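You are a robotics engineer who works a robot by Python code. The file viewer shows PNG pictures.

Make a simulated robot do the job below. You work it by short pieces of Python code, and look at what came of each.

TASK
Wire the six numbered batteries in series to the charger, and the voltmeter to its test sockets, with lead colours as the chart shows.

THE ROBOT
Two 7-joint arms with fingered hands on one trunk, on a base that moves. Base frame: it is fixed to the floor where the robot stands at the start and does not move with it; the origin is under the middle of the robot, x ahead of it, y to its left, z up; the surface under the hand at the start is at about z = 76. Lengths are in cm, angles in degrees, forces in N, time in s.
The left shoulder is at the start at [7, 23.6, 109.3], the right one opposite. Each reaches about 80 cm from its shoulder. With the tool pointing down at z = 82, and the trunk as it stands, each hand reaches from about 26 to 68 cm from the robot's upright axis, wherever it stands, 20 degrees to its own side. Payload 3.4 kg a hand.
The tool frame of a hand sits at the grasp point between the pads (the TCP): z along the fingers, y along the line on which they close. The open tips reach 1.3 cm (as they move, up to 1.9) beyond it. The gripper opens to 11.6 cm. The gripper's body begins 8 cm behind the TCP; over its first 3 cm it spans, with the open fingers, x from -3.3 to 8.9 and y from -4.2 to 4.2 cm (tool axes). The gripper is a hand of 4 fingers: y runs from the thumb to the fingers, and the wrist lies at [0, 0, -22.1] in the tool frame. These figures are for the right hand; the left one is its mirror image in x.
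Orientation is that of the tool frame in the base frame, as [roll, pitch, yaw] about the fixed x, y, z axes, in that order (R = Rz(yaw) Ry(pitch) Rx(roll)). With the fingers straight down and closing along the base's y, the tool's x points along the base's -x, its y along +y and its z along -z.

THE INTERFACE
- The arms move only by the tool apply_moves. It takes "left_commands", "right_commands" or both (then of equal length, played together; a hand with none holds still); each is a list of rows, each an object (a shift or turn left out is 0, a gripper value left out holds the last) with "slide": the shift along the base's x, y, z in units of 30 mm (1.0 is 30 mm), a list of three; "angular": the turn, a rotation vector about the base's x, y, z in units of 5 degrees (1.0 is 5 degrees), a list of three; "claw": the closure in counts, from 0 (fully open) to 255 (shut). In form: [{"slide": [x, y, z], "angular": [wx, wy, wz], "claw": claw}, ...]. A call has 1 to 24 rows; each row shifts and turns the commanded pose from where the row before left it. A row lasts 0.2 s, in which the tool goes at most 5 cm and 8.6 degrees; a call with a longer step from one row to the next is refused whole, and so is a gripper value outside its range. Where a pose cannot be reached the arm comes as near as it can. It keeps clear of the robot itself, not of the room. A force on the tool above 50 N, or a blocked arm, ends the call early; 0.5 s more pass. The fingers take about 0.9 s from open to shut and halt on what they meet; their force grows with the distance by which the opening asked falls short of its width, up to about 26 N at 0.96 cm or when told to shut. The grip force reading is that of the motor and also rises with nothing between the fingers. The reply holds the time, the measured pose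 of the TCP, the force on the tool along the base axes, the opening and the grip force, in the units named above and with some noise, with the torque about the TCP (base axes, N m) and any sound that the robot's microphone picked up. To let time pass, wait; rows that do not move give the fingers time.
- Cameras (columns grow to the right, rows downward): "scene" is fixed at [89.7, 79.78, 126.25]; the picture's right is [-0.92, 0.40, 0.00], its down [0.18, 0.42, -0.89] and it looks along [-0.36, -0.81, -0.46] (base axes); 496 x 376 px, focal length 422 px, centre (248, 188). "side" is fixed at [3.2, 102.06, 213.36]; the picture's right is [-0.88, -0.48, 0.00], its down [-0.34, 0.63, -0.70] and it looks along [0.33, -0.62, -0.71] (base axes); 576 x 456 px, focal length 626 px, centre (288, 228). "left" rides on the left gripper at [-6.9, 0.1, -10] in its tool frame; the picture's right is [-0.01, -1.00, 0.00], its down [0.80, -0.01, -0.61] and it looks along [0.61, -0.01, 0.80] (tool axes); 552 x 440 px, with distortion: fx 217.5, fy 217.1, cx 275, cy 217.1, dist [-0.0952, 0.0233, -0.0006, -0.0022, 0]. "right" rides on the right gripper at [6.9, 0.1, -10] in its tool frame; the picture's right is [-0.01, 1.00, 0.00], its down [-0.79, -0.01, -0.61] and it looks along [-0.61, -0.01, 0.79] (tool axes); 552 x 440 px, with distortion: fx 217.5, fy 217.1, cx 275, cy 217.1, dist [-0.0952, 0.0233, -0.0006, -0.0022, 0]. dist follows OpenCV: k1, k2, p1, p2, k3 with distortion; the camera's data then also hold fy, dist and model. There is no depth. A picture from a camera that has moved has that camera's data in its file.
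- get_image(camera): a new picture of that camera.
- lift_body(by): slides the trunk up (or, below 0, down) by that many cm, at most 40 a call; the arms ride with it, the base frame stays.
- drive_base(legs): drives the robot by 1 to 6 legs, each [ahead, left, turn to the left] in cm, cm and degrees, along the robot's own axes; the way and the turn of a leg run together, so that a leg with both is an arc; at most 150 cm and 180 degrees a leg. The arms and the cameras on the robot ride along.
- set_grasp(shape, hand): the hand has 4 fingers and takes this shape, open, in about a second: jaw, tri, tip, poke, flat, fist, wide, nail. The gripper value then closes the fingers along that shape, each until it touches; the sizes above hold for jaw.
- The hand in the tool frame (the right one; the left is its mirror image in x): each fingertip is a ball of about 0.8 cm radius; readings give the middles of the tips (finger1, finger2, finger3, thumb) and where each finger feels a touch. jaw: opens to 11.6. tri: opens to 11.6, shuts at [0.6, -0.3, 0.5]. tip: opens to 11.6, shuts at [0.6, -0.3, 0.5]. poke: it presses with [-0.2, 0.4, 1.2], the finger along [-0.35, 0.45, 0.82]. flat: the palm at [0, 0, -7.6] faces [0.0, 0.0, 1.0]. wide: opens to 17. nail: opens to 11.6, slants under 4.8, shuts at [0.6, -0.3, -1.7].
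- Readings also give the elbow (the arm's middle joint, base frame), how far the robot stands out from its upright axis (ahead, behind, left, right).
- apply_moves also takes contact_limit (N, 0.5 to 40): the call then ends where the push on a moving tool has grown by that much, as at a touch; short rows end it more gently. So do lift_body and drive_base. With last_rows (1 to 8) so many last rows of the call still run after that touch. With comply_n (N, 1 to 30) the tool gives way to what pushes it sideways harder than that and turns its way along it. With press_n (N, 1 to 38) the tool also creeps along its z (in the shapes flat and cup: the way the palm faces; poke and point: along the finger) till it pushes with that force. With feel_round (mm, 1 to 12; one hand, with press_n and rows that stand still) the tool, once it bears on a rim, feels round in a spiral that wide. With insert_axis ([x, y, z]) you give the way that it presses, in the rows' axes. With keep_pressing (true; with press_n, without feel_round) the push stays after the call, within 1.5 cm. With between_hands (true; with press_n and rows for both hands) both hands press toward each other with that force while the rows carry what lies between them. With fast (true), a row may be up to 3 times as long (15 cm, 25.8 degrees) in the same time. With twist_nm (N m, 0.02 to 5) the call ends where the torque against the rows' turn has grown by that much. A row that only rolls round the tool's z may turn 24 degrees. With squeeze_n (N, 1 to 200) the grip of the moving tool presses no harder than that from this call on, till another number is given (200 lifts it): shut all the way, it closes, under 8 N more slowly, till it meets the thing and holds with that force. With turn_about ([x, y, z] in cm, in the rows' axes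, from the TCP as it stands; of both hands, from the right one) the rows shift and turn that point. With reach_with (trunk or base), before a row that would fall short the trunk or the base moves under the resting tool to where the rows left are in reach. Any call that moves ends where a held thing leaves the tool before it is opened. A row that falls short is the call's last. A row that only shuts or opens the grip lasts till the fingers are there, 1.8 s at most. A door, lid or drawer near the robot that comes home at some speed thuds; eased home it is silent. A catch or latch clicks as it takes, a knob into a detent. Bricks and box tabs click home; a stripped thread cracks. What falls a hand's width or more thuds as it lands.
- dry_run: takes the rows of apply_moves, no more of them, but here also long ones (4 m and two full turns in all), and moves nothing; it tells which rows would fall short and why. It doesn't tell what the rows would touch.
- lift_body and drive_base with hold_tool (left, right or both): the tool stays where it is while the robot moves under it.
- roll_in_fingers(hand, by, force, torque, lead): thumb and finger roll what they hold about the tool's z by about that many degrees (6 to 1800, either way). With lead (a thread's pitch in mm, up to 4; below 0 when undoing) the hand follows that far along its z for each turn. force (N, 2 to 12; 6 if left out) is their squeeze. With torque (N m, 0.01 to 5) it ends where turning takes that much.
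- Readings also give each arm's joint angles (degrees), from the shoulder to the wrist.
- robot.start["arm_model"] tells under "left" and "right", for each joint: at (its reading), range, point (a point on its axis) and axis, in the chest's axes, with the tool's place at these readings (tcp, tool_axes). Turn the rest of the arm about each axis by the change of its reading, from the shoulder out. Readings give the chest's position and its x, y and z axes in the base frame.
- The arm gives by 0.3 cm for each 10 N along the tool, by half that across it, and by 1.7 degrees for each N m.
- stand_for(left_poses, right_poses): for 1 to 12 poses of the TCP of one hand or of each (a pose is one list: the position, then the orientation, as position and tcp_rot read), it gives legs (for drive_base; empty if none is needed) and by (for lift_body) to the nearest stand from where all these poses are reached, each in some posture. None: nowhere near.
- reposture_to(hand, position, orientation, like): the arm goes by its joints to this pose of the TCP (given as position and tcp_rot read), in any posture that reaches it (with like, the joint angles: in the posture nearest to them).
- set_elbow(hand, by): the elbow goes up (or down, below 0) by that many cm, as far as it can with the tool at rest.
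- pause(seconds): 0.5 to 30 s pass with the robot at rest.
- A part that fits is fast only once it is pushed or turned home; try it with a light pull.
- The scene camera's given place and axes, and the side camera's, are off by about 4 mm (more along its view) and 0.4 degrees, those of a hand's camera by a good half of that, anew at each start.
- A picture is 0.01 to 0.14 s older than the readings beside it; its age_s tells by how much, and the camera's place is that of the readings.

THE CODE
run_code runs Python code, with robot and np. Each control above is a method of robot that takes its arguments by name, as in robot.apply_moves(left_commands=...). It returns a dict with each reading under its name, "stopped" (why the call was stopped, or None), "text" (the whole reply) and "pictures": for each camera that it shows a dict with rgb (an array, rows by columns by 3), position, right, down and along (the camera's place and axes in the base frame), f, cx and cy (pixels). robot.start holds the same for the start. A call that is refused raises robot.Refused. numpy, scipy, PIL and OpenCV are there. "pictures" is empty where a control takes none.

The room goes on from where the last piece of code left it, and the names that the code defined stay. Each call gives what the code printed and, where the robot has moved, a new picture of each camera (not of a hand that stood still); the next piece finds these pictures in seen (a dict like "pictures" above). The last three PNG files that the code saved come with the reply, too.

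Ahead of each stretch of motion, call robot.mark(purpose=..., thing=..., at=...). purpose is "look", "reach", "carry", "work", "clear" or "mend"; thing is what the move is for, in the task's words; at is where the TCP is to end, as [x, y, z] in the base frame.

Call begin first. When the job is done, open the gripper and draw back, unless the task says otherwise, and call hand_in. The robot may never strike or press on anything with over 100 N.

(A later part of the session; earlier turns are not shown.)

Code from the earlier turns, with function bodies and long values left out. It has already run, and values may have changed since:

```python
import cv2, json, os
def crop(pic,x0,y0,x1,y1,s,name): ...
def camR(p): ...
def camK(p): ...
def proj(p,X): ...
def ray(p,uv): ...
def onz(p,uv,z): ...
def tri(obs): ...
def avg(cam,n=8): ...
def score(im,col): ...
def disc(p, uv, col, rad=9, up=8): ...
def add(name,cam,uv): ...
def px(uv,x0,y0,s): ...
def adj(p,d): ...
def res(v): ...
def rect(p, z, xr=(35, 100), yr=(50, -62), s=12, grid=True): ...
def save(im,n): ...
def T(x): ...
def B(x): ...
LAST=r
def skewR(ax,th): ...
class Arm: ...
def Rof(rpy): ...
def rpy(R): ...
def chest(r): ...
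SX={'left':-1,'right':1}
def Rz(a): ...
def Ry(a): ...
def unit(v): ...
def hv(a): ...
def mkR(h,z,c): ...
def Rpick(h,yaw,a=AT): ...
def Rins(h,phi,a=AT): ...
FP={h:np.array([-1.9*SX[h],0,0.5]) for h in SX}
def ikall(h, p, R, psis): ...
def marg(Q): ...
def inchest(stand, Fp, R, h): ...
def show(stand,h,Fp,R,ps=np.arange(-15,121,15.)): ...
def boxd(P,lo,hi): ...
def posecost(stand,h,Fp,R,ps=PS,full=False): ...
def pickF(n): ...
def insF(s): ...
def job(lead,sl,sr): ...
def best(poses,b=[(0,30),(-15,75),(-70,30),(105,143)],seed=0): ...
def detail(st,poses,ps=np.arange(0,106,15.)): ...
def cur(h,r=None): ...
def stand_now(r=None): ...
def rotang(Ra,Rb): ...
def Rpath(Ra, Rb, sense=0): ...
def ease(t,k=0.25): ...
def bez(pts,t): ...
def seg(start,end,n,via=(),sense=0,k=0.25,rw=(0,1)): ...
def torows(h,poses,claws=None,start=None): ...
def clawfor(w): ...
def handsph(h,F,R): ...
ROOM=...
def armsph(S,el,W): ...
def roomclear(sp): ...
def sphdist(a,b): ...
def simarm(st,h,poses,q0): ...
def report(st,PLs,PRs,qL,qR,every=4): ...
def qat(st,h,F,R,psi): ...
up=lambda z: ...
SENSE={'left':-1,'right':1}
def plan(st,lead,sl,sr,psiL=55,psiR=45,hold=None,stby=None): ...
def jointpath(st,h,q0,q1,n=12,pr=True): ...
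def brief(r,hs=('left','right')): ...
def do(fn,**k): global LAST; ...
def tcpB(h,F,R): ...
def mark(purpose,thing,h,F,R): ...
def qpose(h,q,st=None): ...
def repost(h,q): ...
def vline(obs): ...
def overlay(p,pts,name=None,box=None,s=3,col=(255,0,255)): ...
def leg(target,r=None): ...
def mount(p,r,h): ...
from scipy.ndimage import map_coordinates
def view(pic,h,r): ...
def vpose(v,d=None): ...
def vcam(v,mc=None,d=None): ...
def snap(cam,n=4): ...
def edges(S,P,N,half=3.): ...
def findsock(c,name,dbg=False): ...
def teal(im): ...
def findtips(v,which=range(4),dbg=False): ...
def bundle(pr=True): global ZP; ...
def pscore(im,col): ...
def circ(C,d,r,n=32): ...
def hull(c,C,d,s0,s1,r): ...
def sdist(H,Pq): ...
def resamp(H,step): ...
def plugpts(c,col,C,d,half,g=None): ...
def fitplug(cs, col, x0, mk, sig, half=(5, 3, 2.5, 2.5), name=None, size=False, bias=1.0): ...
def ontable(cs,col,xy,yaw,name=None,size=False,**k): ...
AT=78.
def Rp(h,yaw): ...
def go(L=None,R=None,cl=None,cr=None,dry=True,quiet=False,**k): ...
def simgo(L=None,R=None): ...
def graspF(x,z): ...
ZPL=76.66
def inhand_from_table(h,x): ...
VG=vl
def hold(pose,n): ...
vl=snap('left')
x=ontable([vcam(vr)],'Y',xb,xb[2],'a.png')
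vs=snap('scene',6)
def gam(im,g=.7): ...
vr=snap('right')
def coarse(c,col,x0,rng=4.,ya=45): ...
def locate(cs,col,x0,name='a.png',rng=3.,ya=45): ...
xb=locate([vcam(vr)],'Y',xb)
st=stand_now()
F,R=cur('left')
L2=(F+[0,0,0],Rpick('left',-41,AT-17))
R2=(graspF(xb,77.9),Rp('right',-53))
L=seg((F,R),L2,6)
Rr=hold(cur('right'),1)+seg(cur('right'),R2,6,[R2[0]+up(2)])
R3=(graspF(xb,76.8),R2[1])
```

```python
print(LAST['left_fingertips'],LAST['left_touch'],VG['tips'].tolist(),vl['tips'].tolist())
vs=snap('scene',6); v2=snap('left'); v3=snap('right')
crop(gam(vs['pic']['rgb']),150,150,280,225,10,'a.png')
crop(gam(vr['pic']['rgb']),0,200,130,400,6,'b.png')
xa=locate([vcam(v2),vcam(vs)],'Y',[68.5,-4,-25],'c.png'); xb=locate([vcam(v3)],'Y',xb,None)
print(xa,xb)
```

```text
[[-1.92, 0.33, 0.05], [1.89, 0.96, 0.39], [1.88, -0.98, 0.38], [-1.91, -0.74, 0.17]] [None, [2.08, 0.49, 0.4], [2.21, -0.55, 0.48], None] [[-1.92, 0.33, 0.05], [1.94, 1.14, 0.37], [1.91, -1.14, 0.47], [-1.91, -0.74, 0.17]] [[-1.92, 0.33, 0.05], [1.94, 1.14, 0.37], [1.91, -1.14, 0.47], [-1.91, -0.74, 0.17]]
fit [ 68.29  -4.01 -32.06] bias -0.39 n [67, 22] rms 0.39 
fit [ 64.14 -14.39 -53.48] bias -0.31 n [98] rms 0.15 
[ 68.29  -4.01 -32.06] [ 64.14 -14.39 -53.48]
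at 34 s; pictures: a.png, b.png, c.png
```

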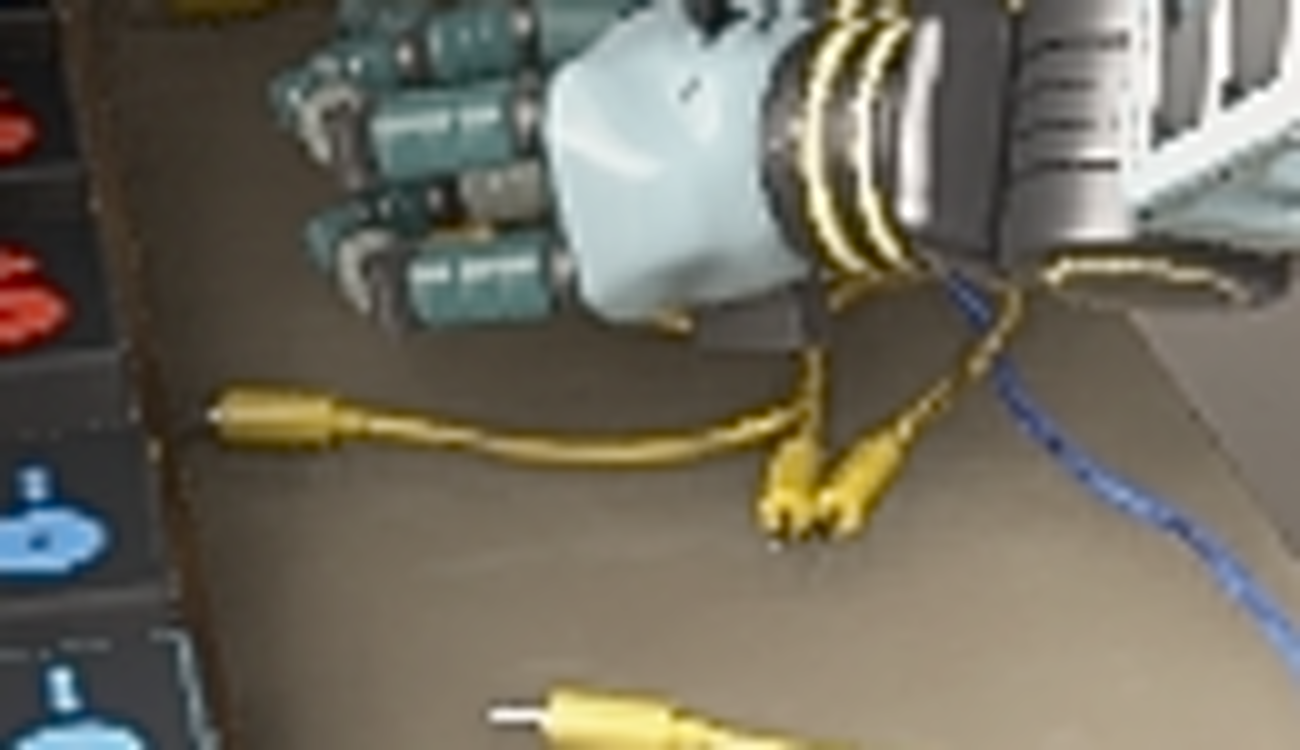

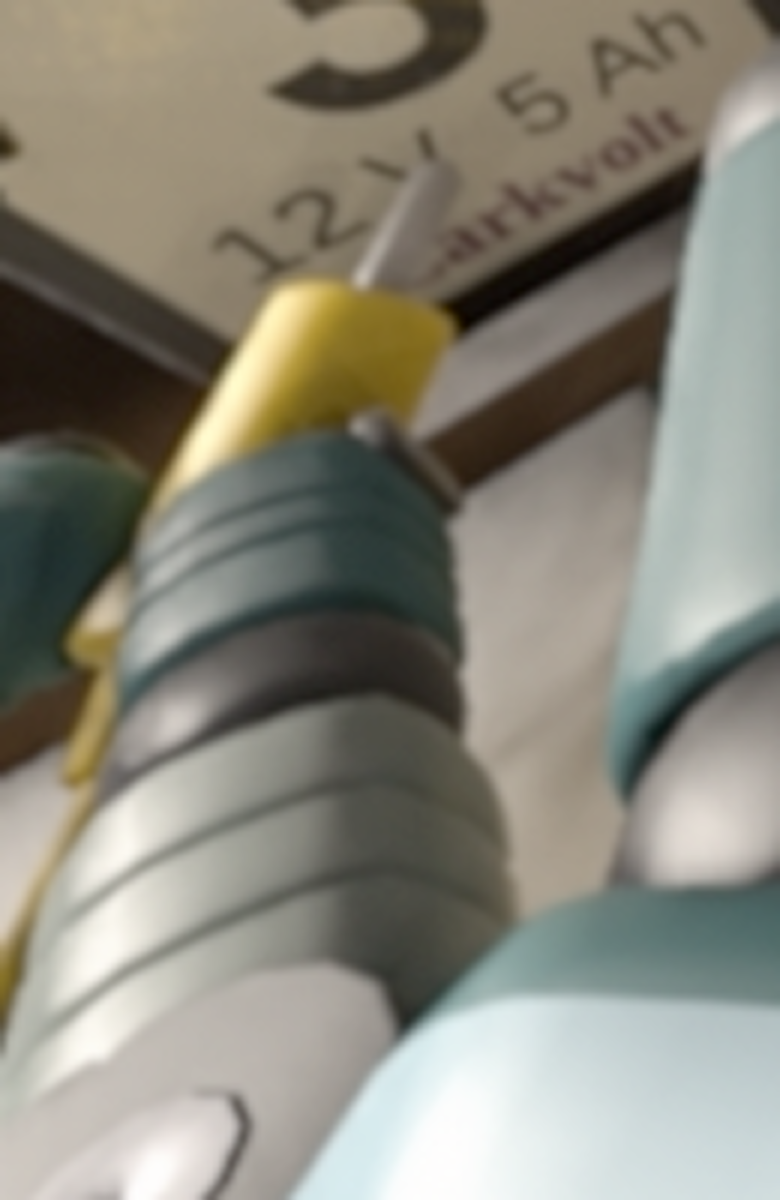

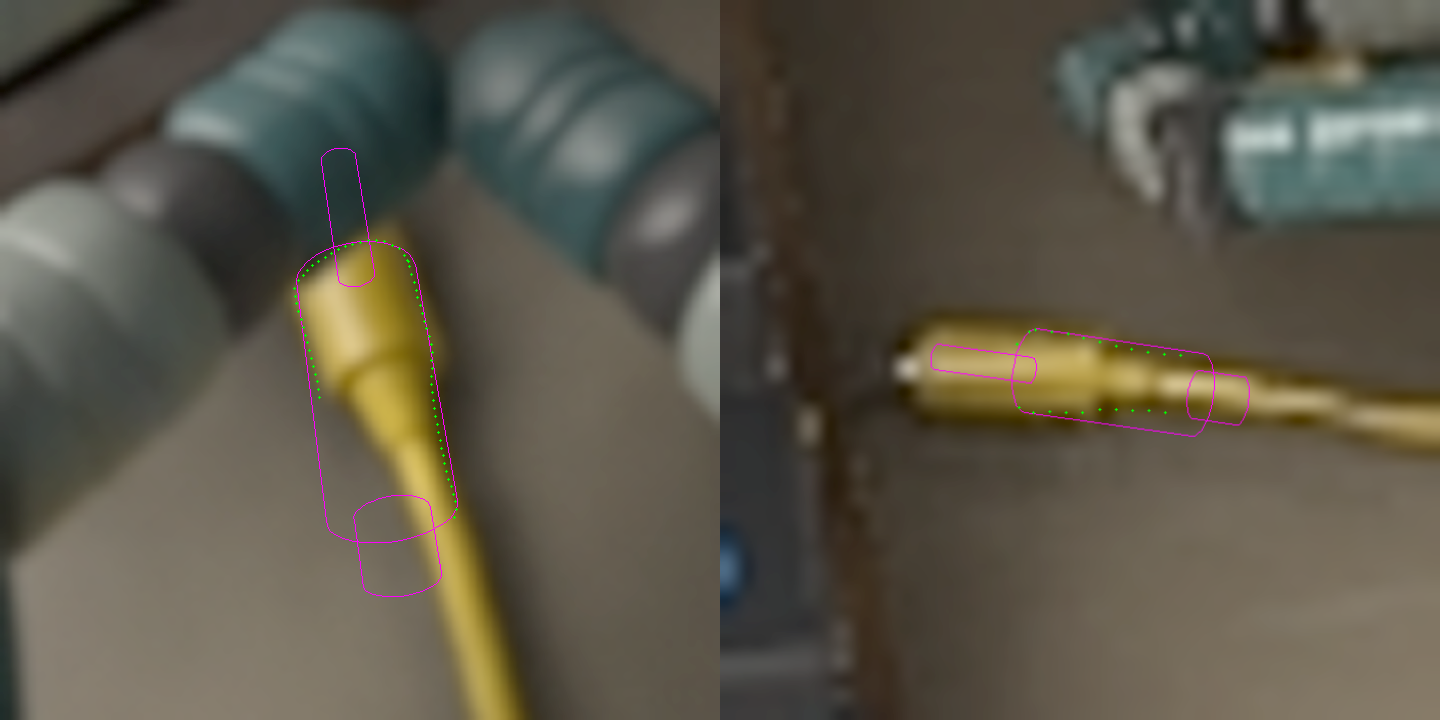

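```python
def Rv(h,yaw): return Rpick(h,yaw+180,0.)
def Rh(h,phi): return Rpick(h,phi,90.)
ROOM['rail']=([72.2,-43,76],[74.2,50,77.1])
xa=ontable([vcam(vs)],'Y',[70,-4.8],-18,'a.png'); print(xa)
L2=(np.array([66.5,-2,86.5]),Rv('left',-18)); R2=(np.array([60,-20,89.]),Rv('right',-45))
L=seg(cur('left'),L2,24,[cur('left')[0]+[-2,4,6]],-SENSE['left'],k=.12); Rr=seg(cur('right'),R2,24,[cur('right')[0]+[-1,-4,7]],-SENSE['right'],k=.12)
for Pq in(L,Rr): print(max(rotang(a[1],b[1]) for a,b in zip(Pq[:-1],Pq[1:])), [np.round(SX['left' if Pq is L else 'right']*p[1][:,0],1).tolist() for p in Pq[::6]])
simgo(L,Rr)
print(robot.dry_run(left_commands=torows('left',L),right_commands=torows('right',Rr))['text'])
```

```text
fit [ 69.58  -4.75 -24.12] bias -0.01 n [25] rms 0.16 
[ 69.58  -4.75 -24.12]
8.301684860931136 [[0.1, -0.2, 1.0], [-0.1, -0.8, 0.6], [-0.6, -0.8, 0.0], [-1.0, -0.2, -0.1]]
9.327281338890879 [[0.2, -0.1, 1.0], [0.8, 0.3, 0.6], [0.6, 0.8, -0.1], [-0.2, 1.0, -0.2]]
L q [  12   -5  -32   92    2 -104  -65] psi 77..16 margin -6 jump 165 el [ 43  19 105] arm {} hand {}
R q [  -4  -14   -9  112  -15 -110  -52] psi 23..-9 margin -7 jump 200 el [ 29 -16 104] arm {} hand {'table': 3.0}
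   between arms -2.2
left hand would fall short: row 8, 9, 10, 11, 12, 13, 14, 15, 16, 17, 18, 22, 23, 24 (row 8: the arm would meet the robot's body; short by 0.3 cm and 8.0 degrees; another posture of the arm reaches the last pose; with reach_with the robot looks for a place from which the rows are in reach)
right hand would fall short: row 9, 10, 11, 12, 13, 14, 15, 16, 17, 18, 19, 20, 21, 22, 23, 24 (row 9: the arm would meet the other arm; short by 0.1 cm and 4.0 degrees; another posture of the arm reaches the last pose; with reach_with the robot looks for a place from which the rows are in reach)
left fingertips at the last pose, as now bent (base frame): [[61.8, -10.4, 86.9], [65.2, -12.2, 86.8], [65.9, -10.9, 86.8], [62.5, -9.0, 86.8]]
right fingertips at the last pose, as now bent (base frame): [[55.9, -24.1, 88.9], [58.2, -27.2, 88.9], [54.5, -29.9, 88.9], [52.3, -26.9, 88.9]]
at 34 s; pictures: scene, side, a.png
```

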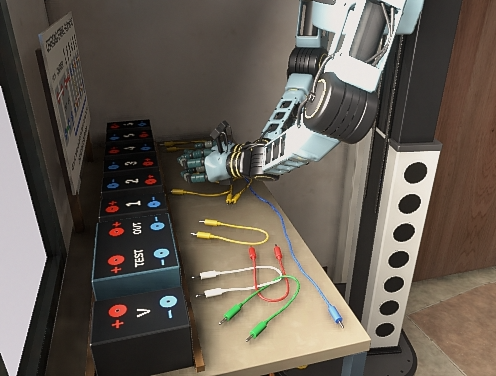

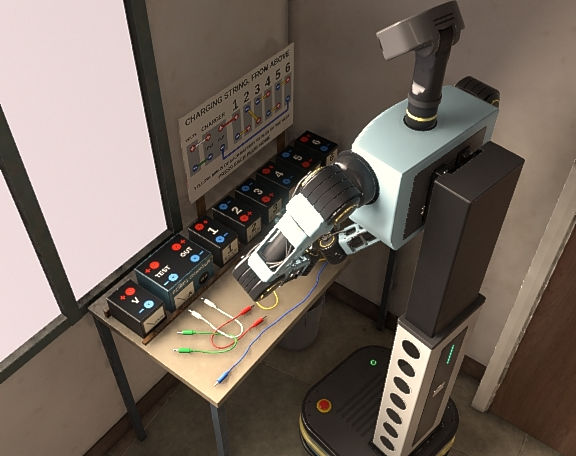

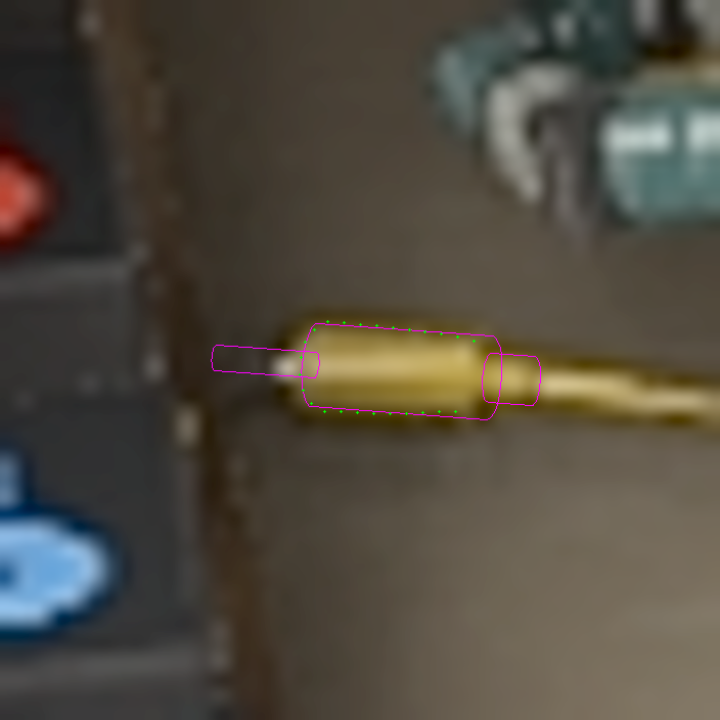

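```python
L2=(np.array([67.,-2,83.]),Rv('left',-22)); R2=(np.array([61.5,-19,84.5]),Rv('right',-45))
L=seg(cur('left'),L2,24,[cur('left')[0]+[-2,5,5]],SENSE['left'],k=.1); Rr=seg(cur('right'),R2,24,[cur('right')[0]+[-2,-5,5]],SENSE['right'],k=.1)
for Pq in(L,Rr): print(max(rotang(a[1],b[1]) for a,b in zip(Pq[:-1],Pq[1:])), [np.round(SX['left' if Pq is L else 'right']*p[1][:,0],1).tolist() for p in Pq[::6]])
simgo(L,Rr)
print(robot.dry_run(left_commands=torows('left',L),right_commands=torows('right',Rr))['text'])
for h,Pq in(('left',L),('right',Rr)):
    for o in simarm(stand_now(),h,Pq,LAST[h+'_joint angles'])[::3]: print(h,np.round(o['q']).astype(int),o['psi'],np.round(o['el']))
```

```text
9.89557743630002 [[0.2, -0.1, 1.0], [0.8, 0.4, 0.5], [0.4, 0.9, -0.2], [-0.5, 0.8, -0.2]]
9.063786004870405 [[0.1, -0.2, 1.0], [-0.3, -0.8, 0.6], [-0.8, -0.6, -0.1], [-1.0, 0.2, -0.2]]
L q [ 22   8 -47  85  21 -94 -56] psi 77..38 margin 20 jump 9 el [ 47  23 106] arm {} hand {}
R q [  -3  -17   -6  102  -18 -100  -53] psi 23..-13 margin 5 jump 7 el [ 30 -14 104] arm {} hand {'table': 3.0}
   between arms 0.4
every row is in reach
left fingertips at the last pose, as now bent (base frame): [[62.4, -10.2, 83.4], [65.6, -12.2, 83.3], [66.4, -10.9, 83.3], [63.2, -8.8, 83.3]]
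right fingertips at the last pose, as now bent (base frame): [[57.6, -23.4, 84.4], [59.8, -26.4, 84.4], [56.1, -29.2, 84.4], [53.9, -26.1, 84.4]]
left [  22   30  -88   83  -81  -43 -143] 77.0 [ 47.  34. 107.]
left [  21   37  -83   95  -60  -36 -140] 74.0 [ 47.  36. 109.]
left [  23   41  -80  103  -31  -37 -136] 74.0 [ 47.  38. 110.]
left [  24   42  -76  107   -6  -42 -129] 72.0 [ 48.  38. 110.]
left [  23   39  -70  108   11  -53 -118] 67.0 [ 48.  37. 110.]
left [  21   33  -62  106   21  -66 -102] 59.0 [ 47.  35. 108.]
left [ 20  23 -55 100  24 -80 -82] 50.0 [ 47.  31. 107.]
left [ 21  11 -49  89  22 -92 -61] 41.0 [ 47.  25. 106.]
right [   2   -6  -53   55  -82  -84 -150] 23.0 [ 30. -17. 104.]
right [  -5    0  -48   75  -75  -78 -141] 19.0 [ 27. -20. 103.]
right [ -12    2  -41   90  -65  -74 -131] 13.0 [ 24. -21. 103.]
right [ -16    0  -33  100  -54  -71 -120] 6.0 [ 22. -20. 104.]
right [ -19   -7  -24  106  -44  -72 -111] -3.0 [ 22. -17. 104.]
right [ -19  -16  -15  108  -37  -76 -101] -14.0 [ 23. -13. 105.]
right [-13 -17 -12 108 -28 -87 -82] -14.0 [ 26. -13. 105.]
right [ -5 -18  -7 104 -20 -97 -60] -14.0 [ 29. -14. 104.]
at 34 s; pictures: scene, side
```

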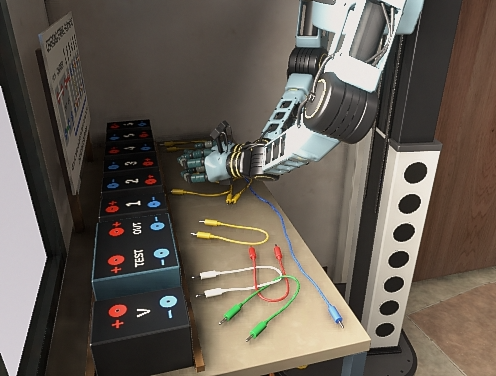

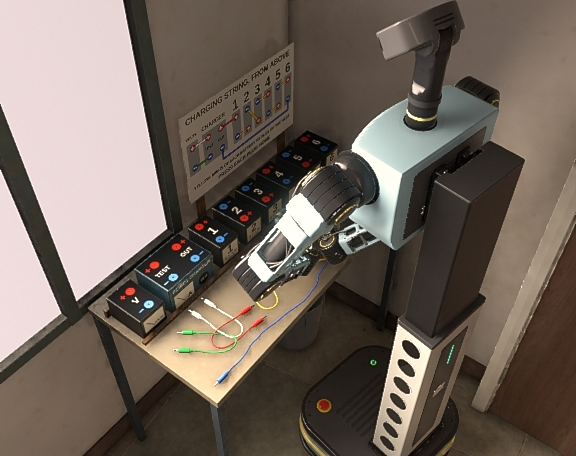

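```python
R2=(np.array([61.5,-21.5,84.5]),Rv('right',-48))
Rr=seg(cur('right'),R2,24,[cur('right')[0]+[-2,-6,5]],SENSE['right'],k=.1)
simgo(L,Rr)
mark('mend','yellow lead','left',*L2)
go(L,Rr,fast=True)
if LAST['stopped'] is None:
    do('set_grasp',shape='nail',hand='left'); print(LAST['left_fingertips'])
    go(None,None,clawfor(2.4),None); print(LAST['text'])
    vl=snap('left'); crop(gam(vl['pic']['rgb']),150,110,400,340,5,'a.png'); vs=snap('scene'); crop(gam(vs['pic']['rgb']),140,100,260,220,10,'b.png')
```

```text
L q [ 22   8 -47  85  21 -94 -56] psi 77..38 margin 20 jump 9 el [ 47  23 106] arm {} hand {}
R q [  -2  -17   -2  102  -18 -100  -54] psi 23..-15 margin 5 jump 7 el [ 30 -15 104] arm {} hand {'table': 3.0}
   between arms 0.4
t 40.0 stopped: None stand [ 24.69   2.1  -10.34 130.55]
  left F [67.07 -1.92 83.21] z [-0. -0. -1.] w 0.37 g 0.1 f [-0.34 -0.45  0.4 ] q [ 21   8 -47  87  21 -95 -56] el [ 47.3  23.8 105.9]
  right F [ 61.37 -21.64  84.36] z [ 0. -0. -1.] w 2.92 g 0.0 f [-0.07  0.49 -0.4 ] q [  -3  -10   -7  104  -11 -102  -48] el [ 29.6 -17.5 103.6]
[[-1.93, 6.4, 0.51], [1.83, 6.43, 0.54], [1.89, -6.45, 0.51], [-1.87, -6.46, 0.59]]
t 43.1 stopped: None stand [ 24.68   2.1  -10.34 130.55]
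  left F [67.04 -1.91 83.22] z [-0.   -0.01 -1.  ] w 2.25 g 0.0 f [0.14 0.06 0.27] q [ 21   8 -47  87  21 -95 -56] el [ 47.3  23.8 105.9]
time: 43.1
left_position: [64.43, -10.59, 83.72]
left_tcp_rot: [179.7, -0.1, -30.5]
left_ft_force: [-0.4, -0.3, -0.4]
left_mean force: [0.15, 0.04, 0.27]
left_wrist_torque: [0.02, -0.04, 0.0]
left_width: 2.25
left_gripper_force: 0.0
left_shape: nail
left_fingertips: [[-1.86, 1.91, -1.82], [1.88, 1.88, -1.85], [1.95, -1.92, -1.82], [-1.92, -1.93, -1.72]]
left_joint angles: [21.0, 7.9, -46.9, 86.8, 20.6, -95.4, -56.0]
left_elbow: [50.23, 16.73, 105.88]
right_position: [56.55, -28.68, 84.85]
right_tcp_rot: [179.9, 0.3, 123.7]
right_ft_force: [0.1, -0.6, 0.3]
right_mean force: [-0.07, 0.16, 0.07]
right_wrist_torque: [0.0, -0.04, 0.0]
right_width: 2.92
right_gripper_force: 0.0
right_shape: jaw
right_fingertips: [[1.85, 2.34, 0.51], [-1.88, 2.32, 0.53], [-1.93, -2.25, 0.52], [1.9, -2.3, 0.51]]
right_joint angles: [-2.7, -10.2, -7.1, 103.6, -10.8, -101.6, -48.0]
right_elbow: [26.74, -21.59, 103.56]
left joints allow a turn about the tool's z of: [140.0, -90.0]
trunk travel left (down, up): [-81.2, 12.8]
robot x, y, heading: [24.65, -1.49, -18.8]
stands out: [45.8, 26.3, 32.3, 29.7]
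chest position: [24.73, -1.48, 130.55]
chest axes: [[0.9476, -0.3195, -0.0019], [0.3195, 0.9476, 0.0], [0.0018, -0.0007, 1.0]]
at 43 s; pictures: scene, right, left, side, a.png, b.png
```

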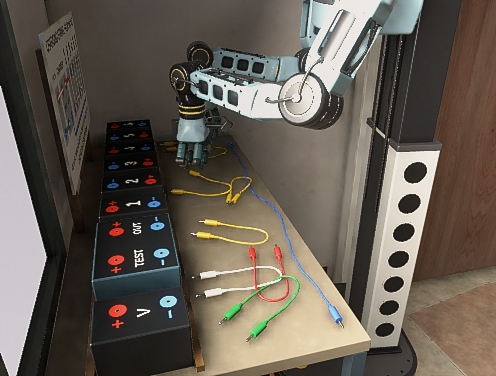

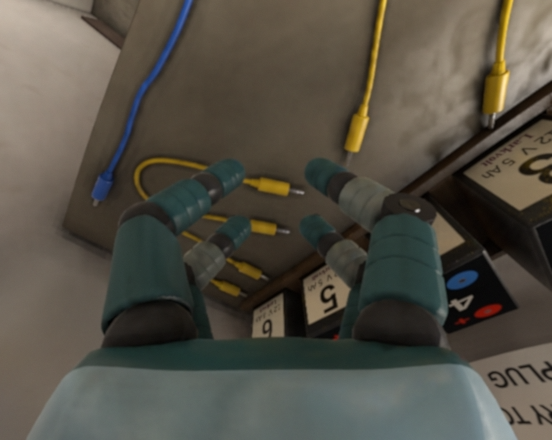

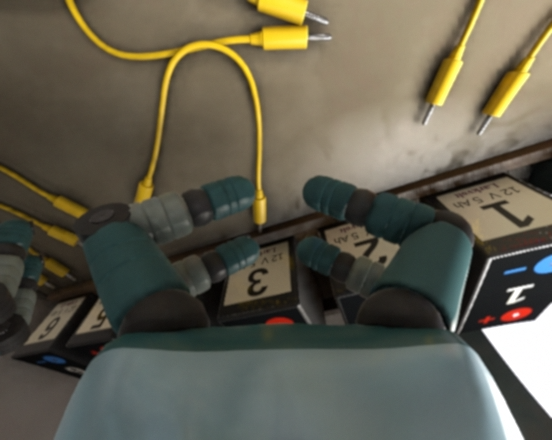

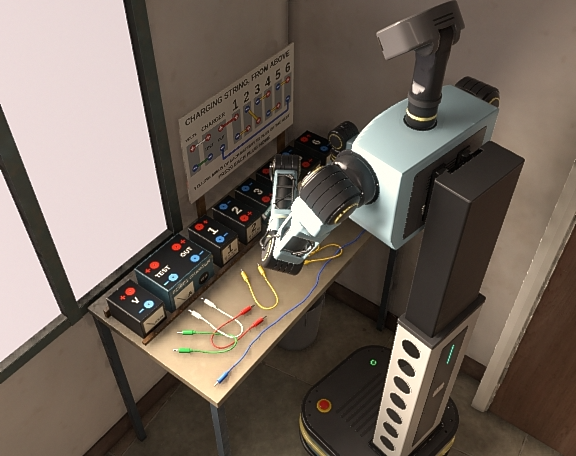

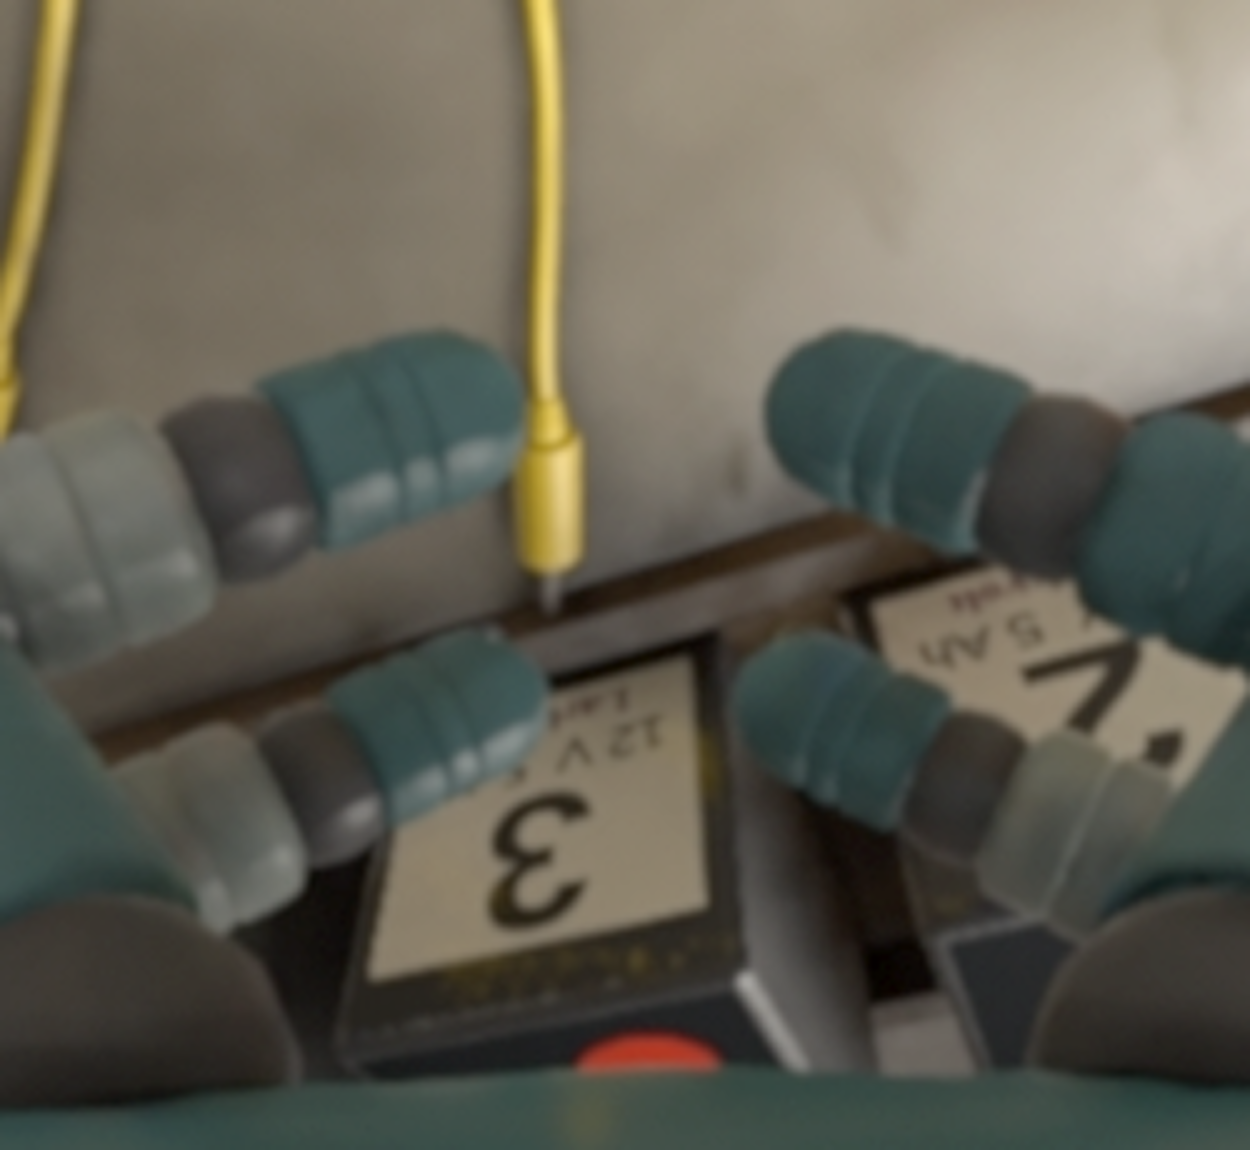

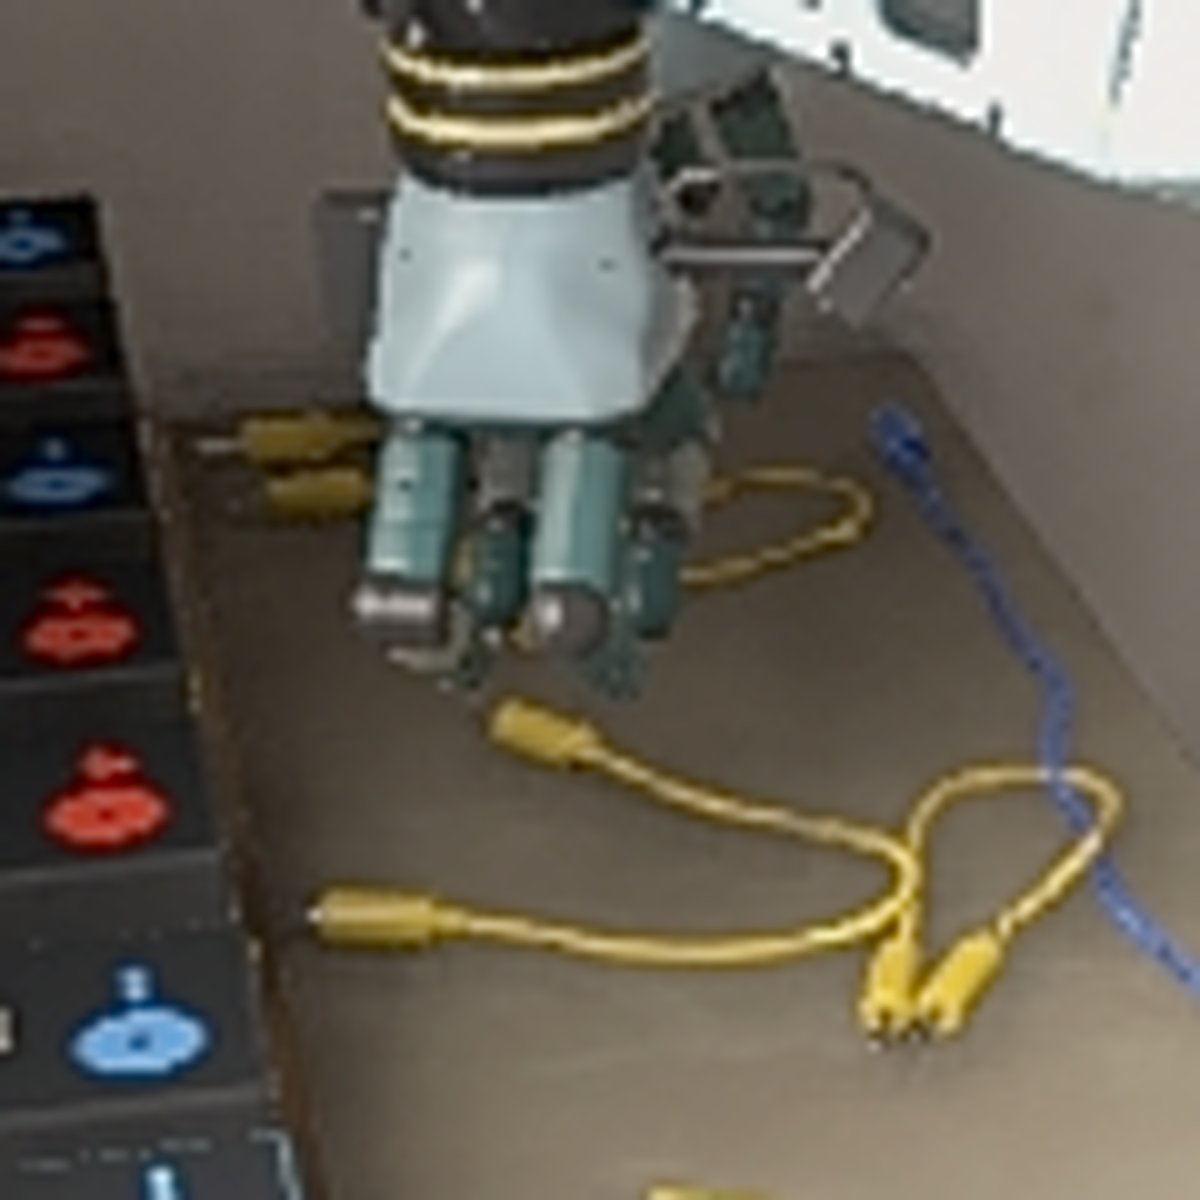

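```python
FP['left']=np.array([1.9,0,-1.8])
HS=np.array([[x,y,-1.8,.8] for x in(-1.9,1.9) for y in(-1.2,1.2)]+[[x,y,z,1.1] for x in(-1.9,1.9) for y,z in((-3.3,-3),(3.3,-3),(-5.3,-4.4),(5.3,-4.4),(-4,-6.5),(4,-6.5))]+[[x,y,z,1.4] for x in(-1.9,1.9) for y in(-2.8,2.8) for z in(-9,-11.5)]+[[7.3,.7,-10,1.6],[7.3,-.7,-10,1.6],[4.5,0,-11,1.2],[0,0,-14.5,3.3],[0,0,-18,3.7],[0,0,-22.1,4.8]])
vl=snap('left'); vr=snap('right')
xa=locate([vcam(vl),vcam(vr)],'Y',xa,'a.png'); xb=locate([vcam(vr)],'Y',xb,None); print(xa,xb)
OFF=0.65
tg=(graspF(xa,77.3),Rv('left',xa[2]))
L=seg(cur('left'),tg,8,[tg[0]+up(3)]); simgo(L)
mark('reach','yellow lead','left',*tg)
go(L)
F,R=cur('left')
go(seg((F,R),(F-up(.8),R),6,k=0.01),contact_limit=2.5)
vl=snap('left'); x=ontable([vcam(vl)],'Y',xa,xa[2],'b.png'); print(x,graspF(x,0),cur('left')[0],LAST['left_fingertips'])
```

```text
fit [ 69.62  -4.84 -21.52] bias -0.37 n [58, 109] rms 0.62 
fit [ 64.01 -14.41 -54.39] bias -0.25 n [92] rms 0.11 
[ 69.62  -4.84 -21.52] [ 64.01 -14.41 -54.39]
L q [ 27  -2 -48  56  19 -77 -60] psi 37..37 margin 20 jump 5 el [ 49  18 107] arm {} hand {'table': 0.4, 'boxes': 1.8, 'rail': 1.3}
R q [  -2  -10   -7  103  -10 -101  -48] psi -6..-6 margin 13 jump 0 el [ 30 -18 104] arm {} hand {}
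   between arms 6.4
t 45.1 stopped: None stand [ 24.7    2.06 -10.34 130.55]
  left F [69.06 -4.91 77.32] z [-0.01  0.01 -1.  ] w 2.31 g 0.1 f [ 0.17 -0.48  0.2 ] q [ 27  -3 -49  56  19 -78 -59] el [ 48.6  17.9 107.2]
t 46.8 stopped: stopped in row 6 (left hand): the force on the tool changed by as much as was asked; the commanded pose now lies on the row's line, as far along as the tool got stand [ 24.72   2.09 -10.34 130.55]
  left F [69.08 -4.78 77.15] z [-0.    0.01 -1.  ] w 2.34 g 0.1 f [-0.06 -0.31 -0.3 ] q [ 27  -3 -49  55  19 -77 -59] el [ 48.7  17.8 107.4]
    stopped in row 6 (left hand) : the force on the tool changed by as much as was asked; the commanded pose now lies on the row's line, as far along as the tool got
fit [ 69.77  -4.76 -22.13] bias -0.37 n [109] rms 0.12 
[ 69.77  -4.76 -22.13] [69.16 -4.52  0.  ] [69.08 -4.78 77.15] [[-1.85, 2.04, -1.7], [1.93, 2.0, -1.67], [1.92, -2.06, -1.67], [-1.93, -1.96, -1.74]]
at 47 s; pictures: scene, left, side, a.png, b.png
```

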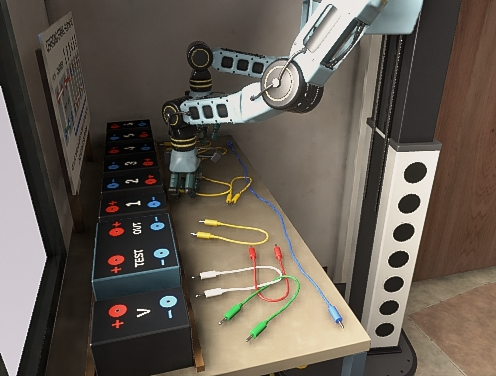

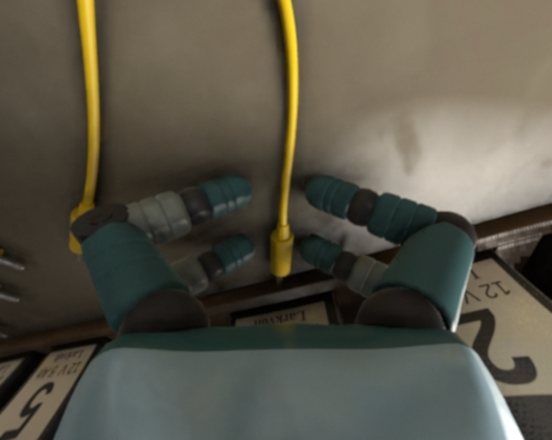

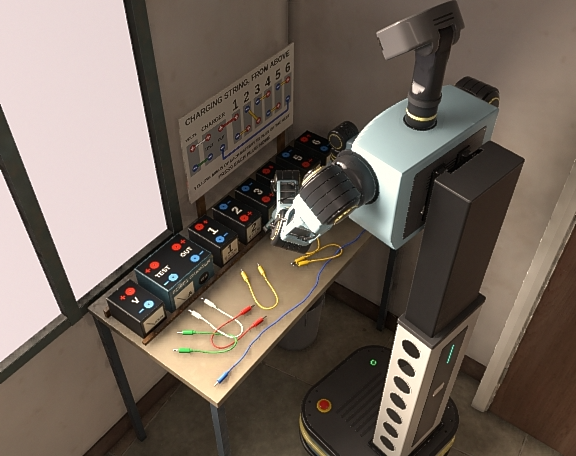

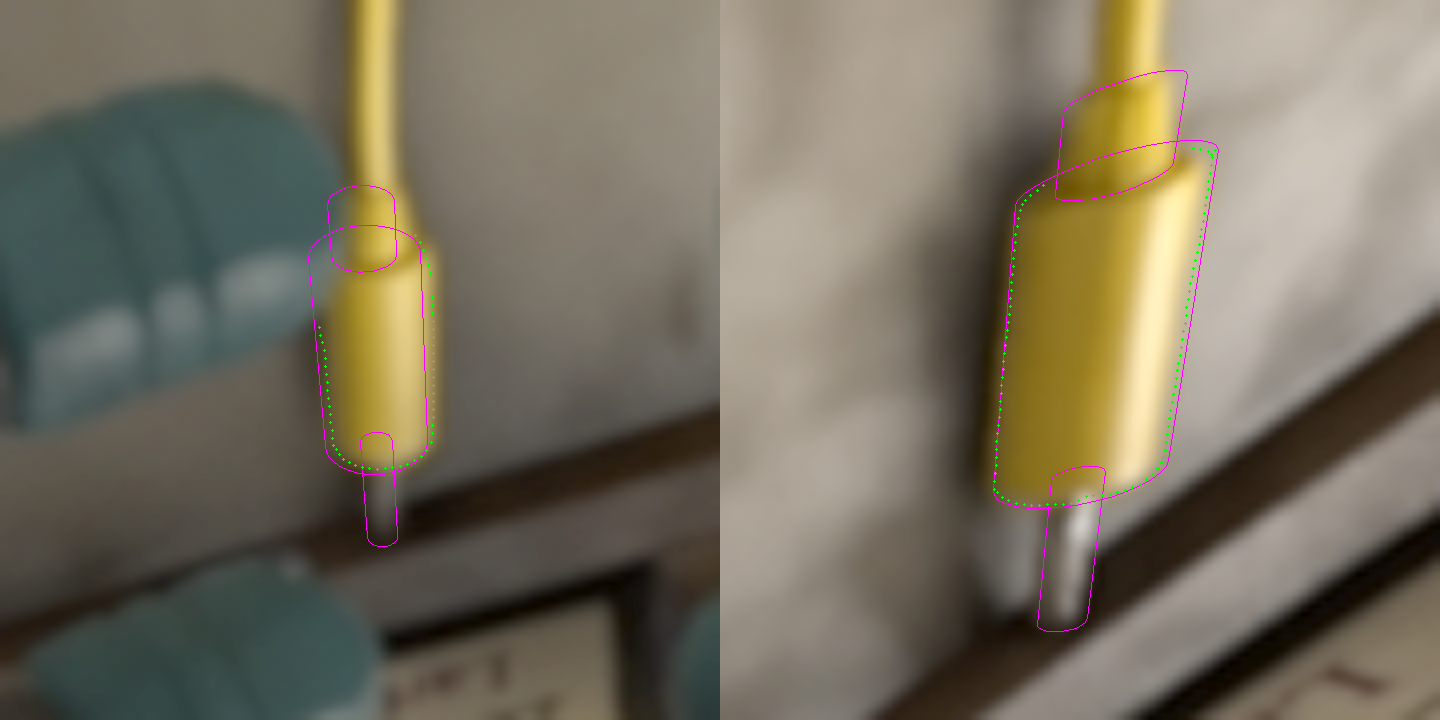

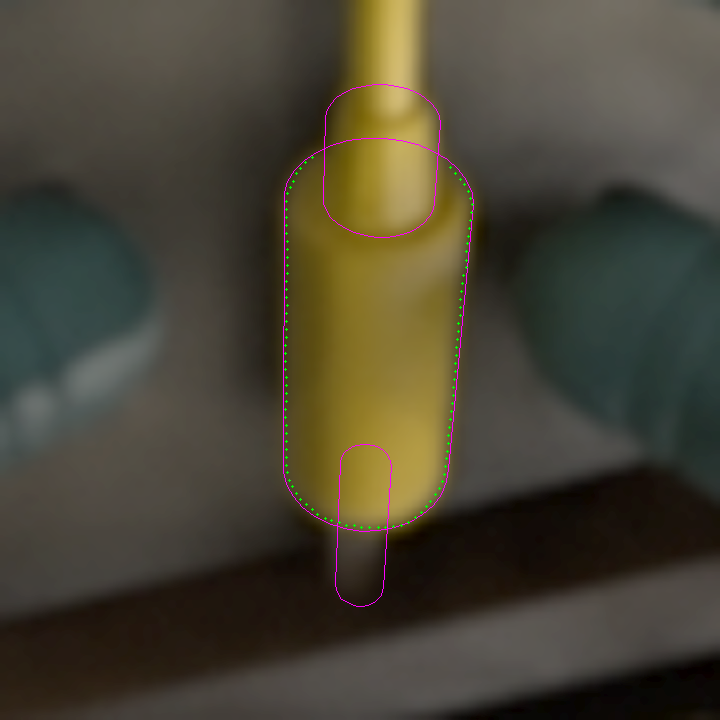

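```python
def tips(h): print('   tips',LAST[h+'_fingertips'],'touch',LAST.get(h+'_touch'))
r=do('apply_moves',left_commands=[{'claw':255}]*2,press_n=3,squeeze_n=5); brief(r,['left']); tips('left')
v1=snap('left')
F,R=cur('left')
go([(F+up(.6),R),(F+up(1.3),R)]); tips('left')
v2=snap('left')
save(np.hstack([cv2.resize(gam(v['pic']['rgb'][160:300,230:330]),None,fx=7,fy=7,interpolation=cv2.INTER_CUBIC) for v in(v1,v2)]),'a.png')
```

```text
t 48.5 stopped: None stand [ 24.67   2.09 -10.34 130.55]
  left F [69.22 -4.76 76.99] z [-0.01  0.01 -1.  ] w 0.01 g 5.1 f [-0.29  0.49  3.08] q [ 27  -3 -49  55  19 -77 -60] el [ 48.8  18.2 107. ]
    left_touch : [None, [1.89, 0.62, -1.7], [1.86, -0.51, -1.56], None]
   tips [[-1.87, 0.77, -1.66], [1.87, 1.16, -1.81], [1.89, -1.09, -1.77], [-1.9, -0.5, -1.59]] touch [None, [1.89, 0.62, -1.7], [1.86, -0.51, -1.56], None]
t 49.4 stopped: None stand [ 24.7    2.09 -10.34 130.55]
  left F [69.11 -4.63 78.31] z [-0.    0.01 -1.  ] w 0.01 g 4.9 f [ 0.47 -0.44  0.6 ] q [ 26  -2 -49  60  19 -80 -59] el [ 48.4  18.8 106.9]
    left_touch : [None, [1.87, 0.59, -1.6], [1.94, -0.42, -1.48], None]
   tips [[-1.87, 0.77, -1.66], [1.87, 1.16, -1.81], [1.89, -1.09, -1.77], [-1.91, -0.65, -1.63]] touch [None, [1.87, 0.59, -1.6], [1.94, -0.42, -1.48], None]
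at 49 s; pictures: scene, left, side, a.png
```

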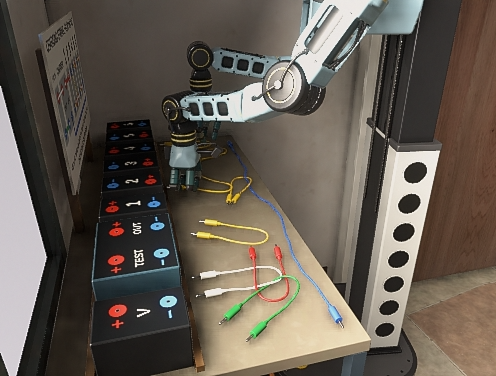

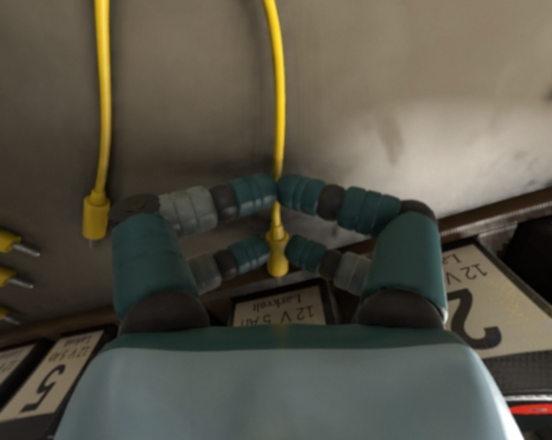

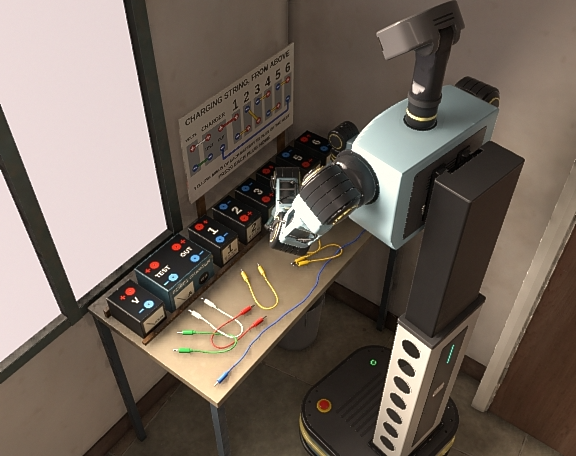

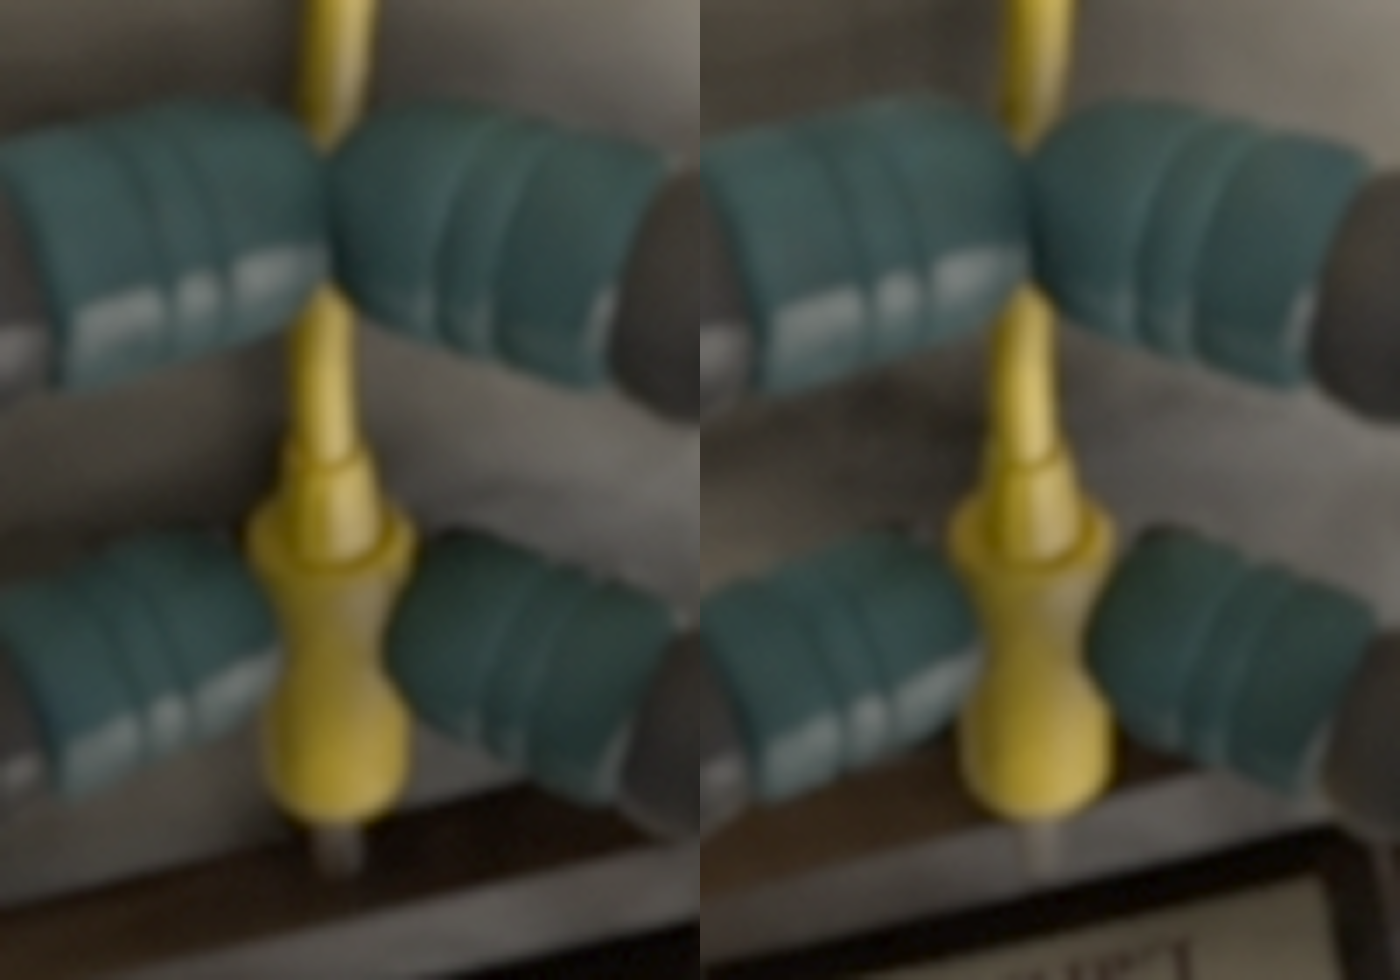

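```python
def prof(v,col='Y'):
    S=pscore(v['pic']['rgb'],col); c=S[255:290,275:281].mean(1); k=np.argmax(c); h=(c[k]+c[-3:].mean())/2; j=k+np.argmax(c[k:]<h)
    return 255+j-1+(c[j-1]-h)/(c[j-1]-c[j])
vv=[v1,v2]
for i in range(2):
    r=do('pause',seconds=1.5); print(r['time'],r['stopped'],r['left_gripper_force']); tips('left'); vv.append(snap('left'))
print([round(prof(v),2) for v in vv])
save(np.hstack([cv2.resize(gam(v['pic']['rgb'][200:300,250:310]),None,fx=6,fy=6,interpolation=cv2.INTER_CUBIC) for v in vv]),'a.png')
```

```text
50.9 None 5.4
   tips [[-1.87, 0.77, -1.66], [1.87, 1.16, -1.81], [1.89, -1.09, -1.77], [-1.91, -0.65, -1.63]] touch [None, [1.82, 0.64, -1.58], [1.86, -0.55, -1.61], None]
52.4 None 4.4
   tips [[-1.87, 0.77, -1.66], [1.87, 1.16, -1.81], [1.89, -1.09, -1.77], [-1.91, -0.65, -1.63]] touch [None, [1.77, 0.61, -1.64], [1.91, -0.48, -1.61], None]
[np.float64(276.13), np.float64(275.72), np.float64(275.67), np.float64(275.7)]
at 52 s; pictures: scene, side, a.png
```

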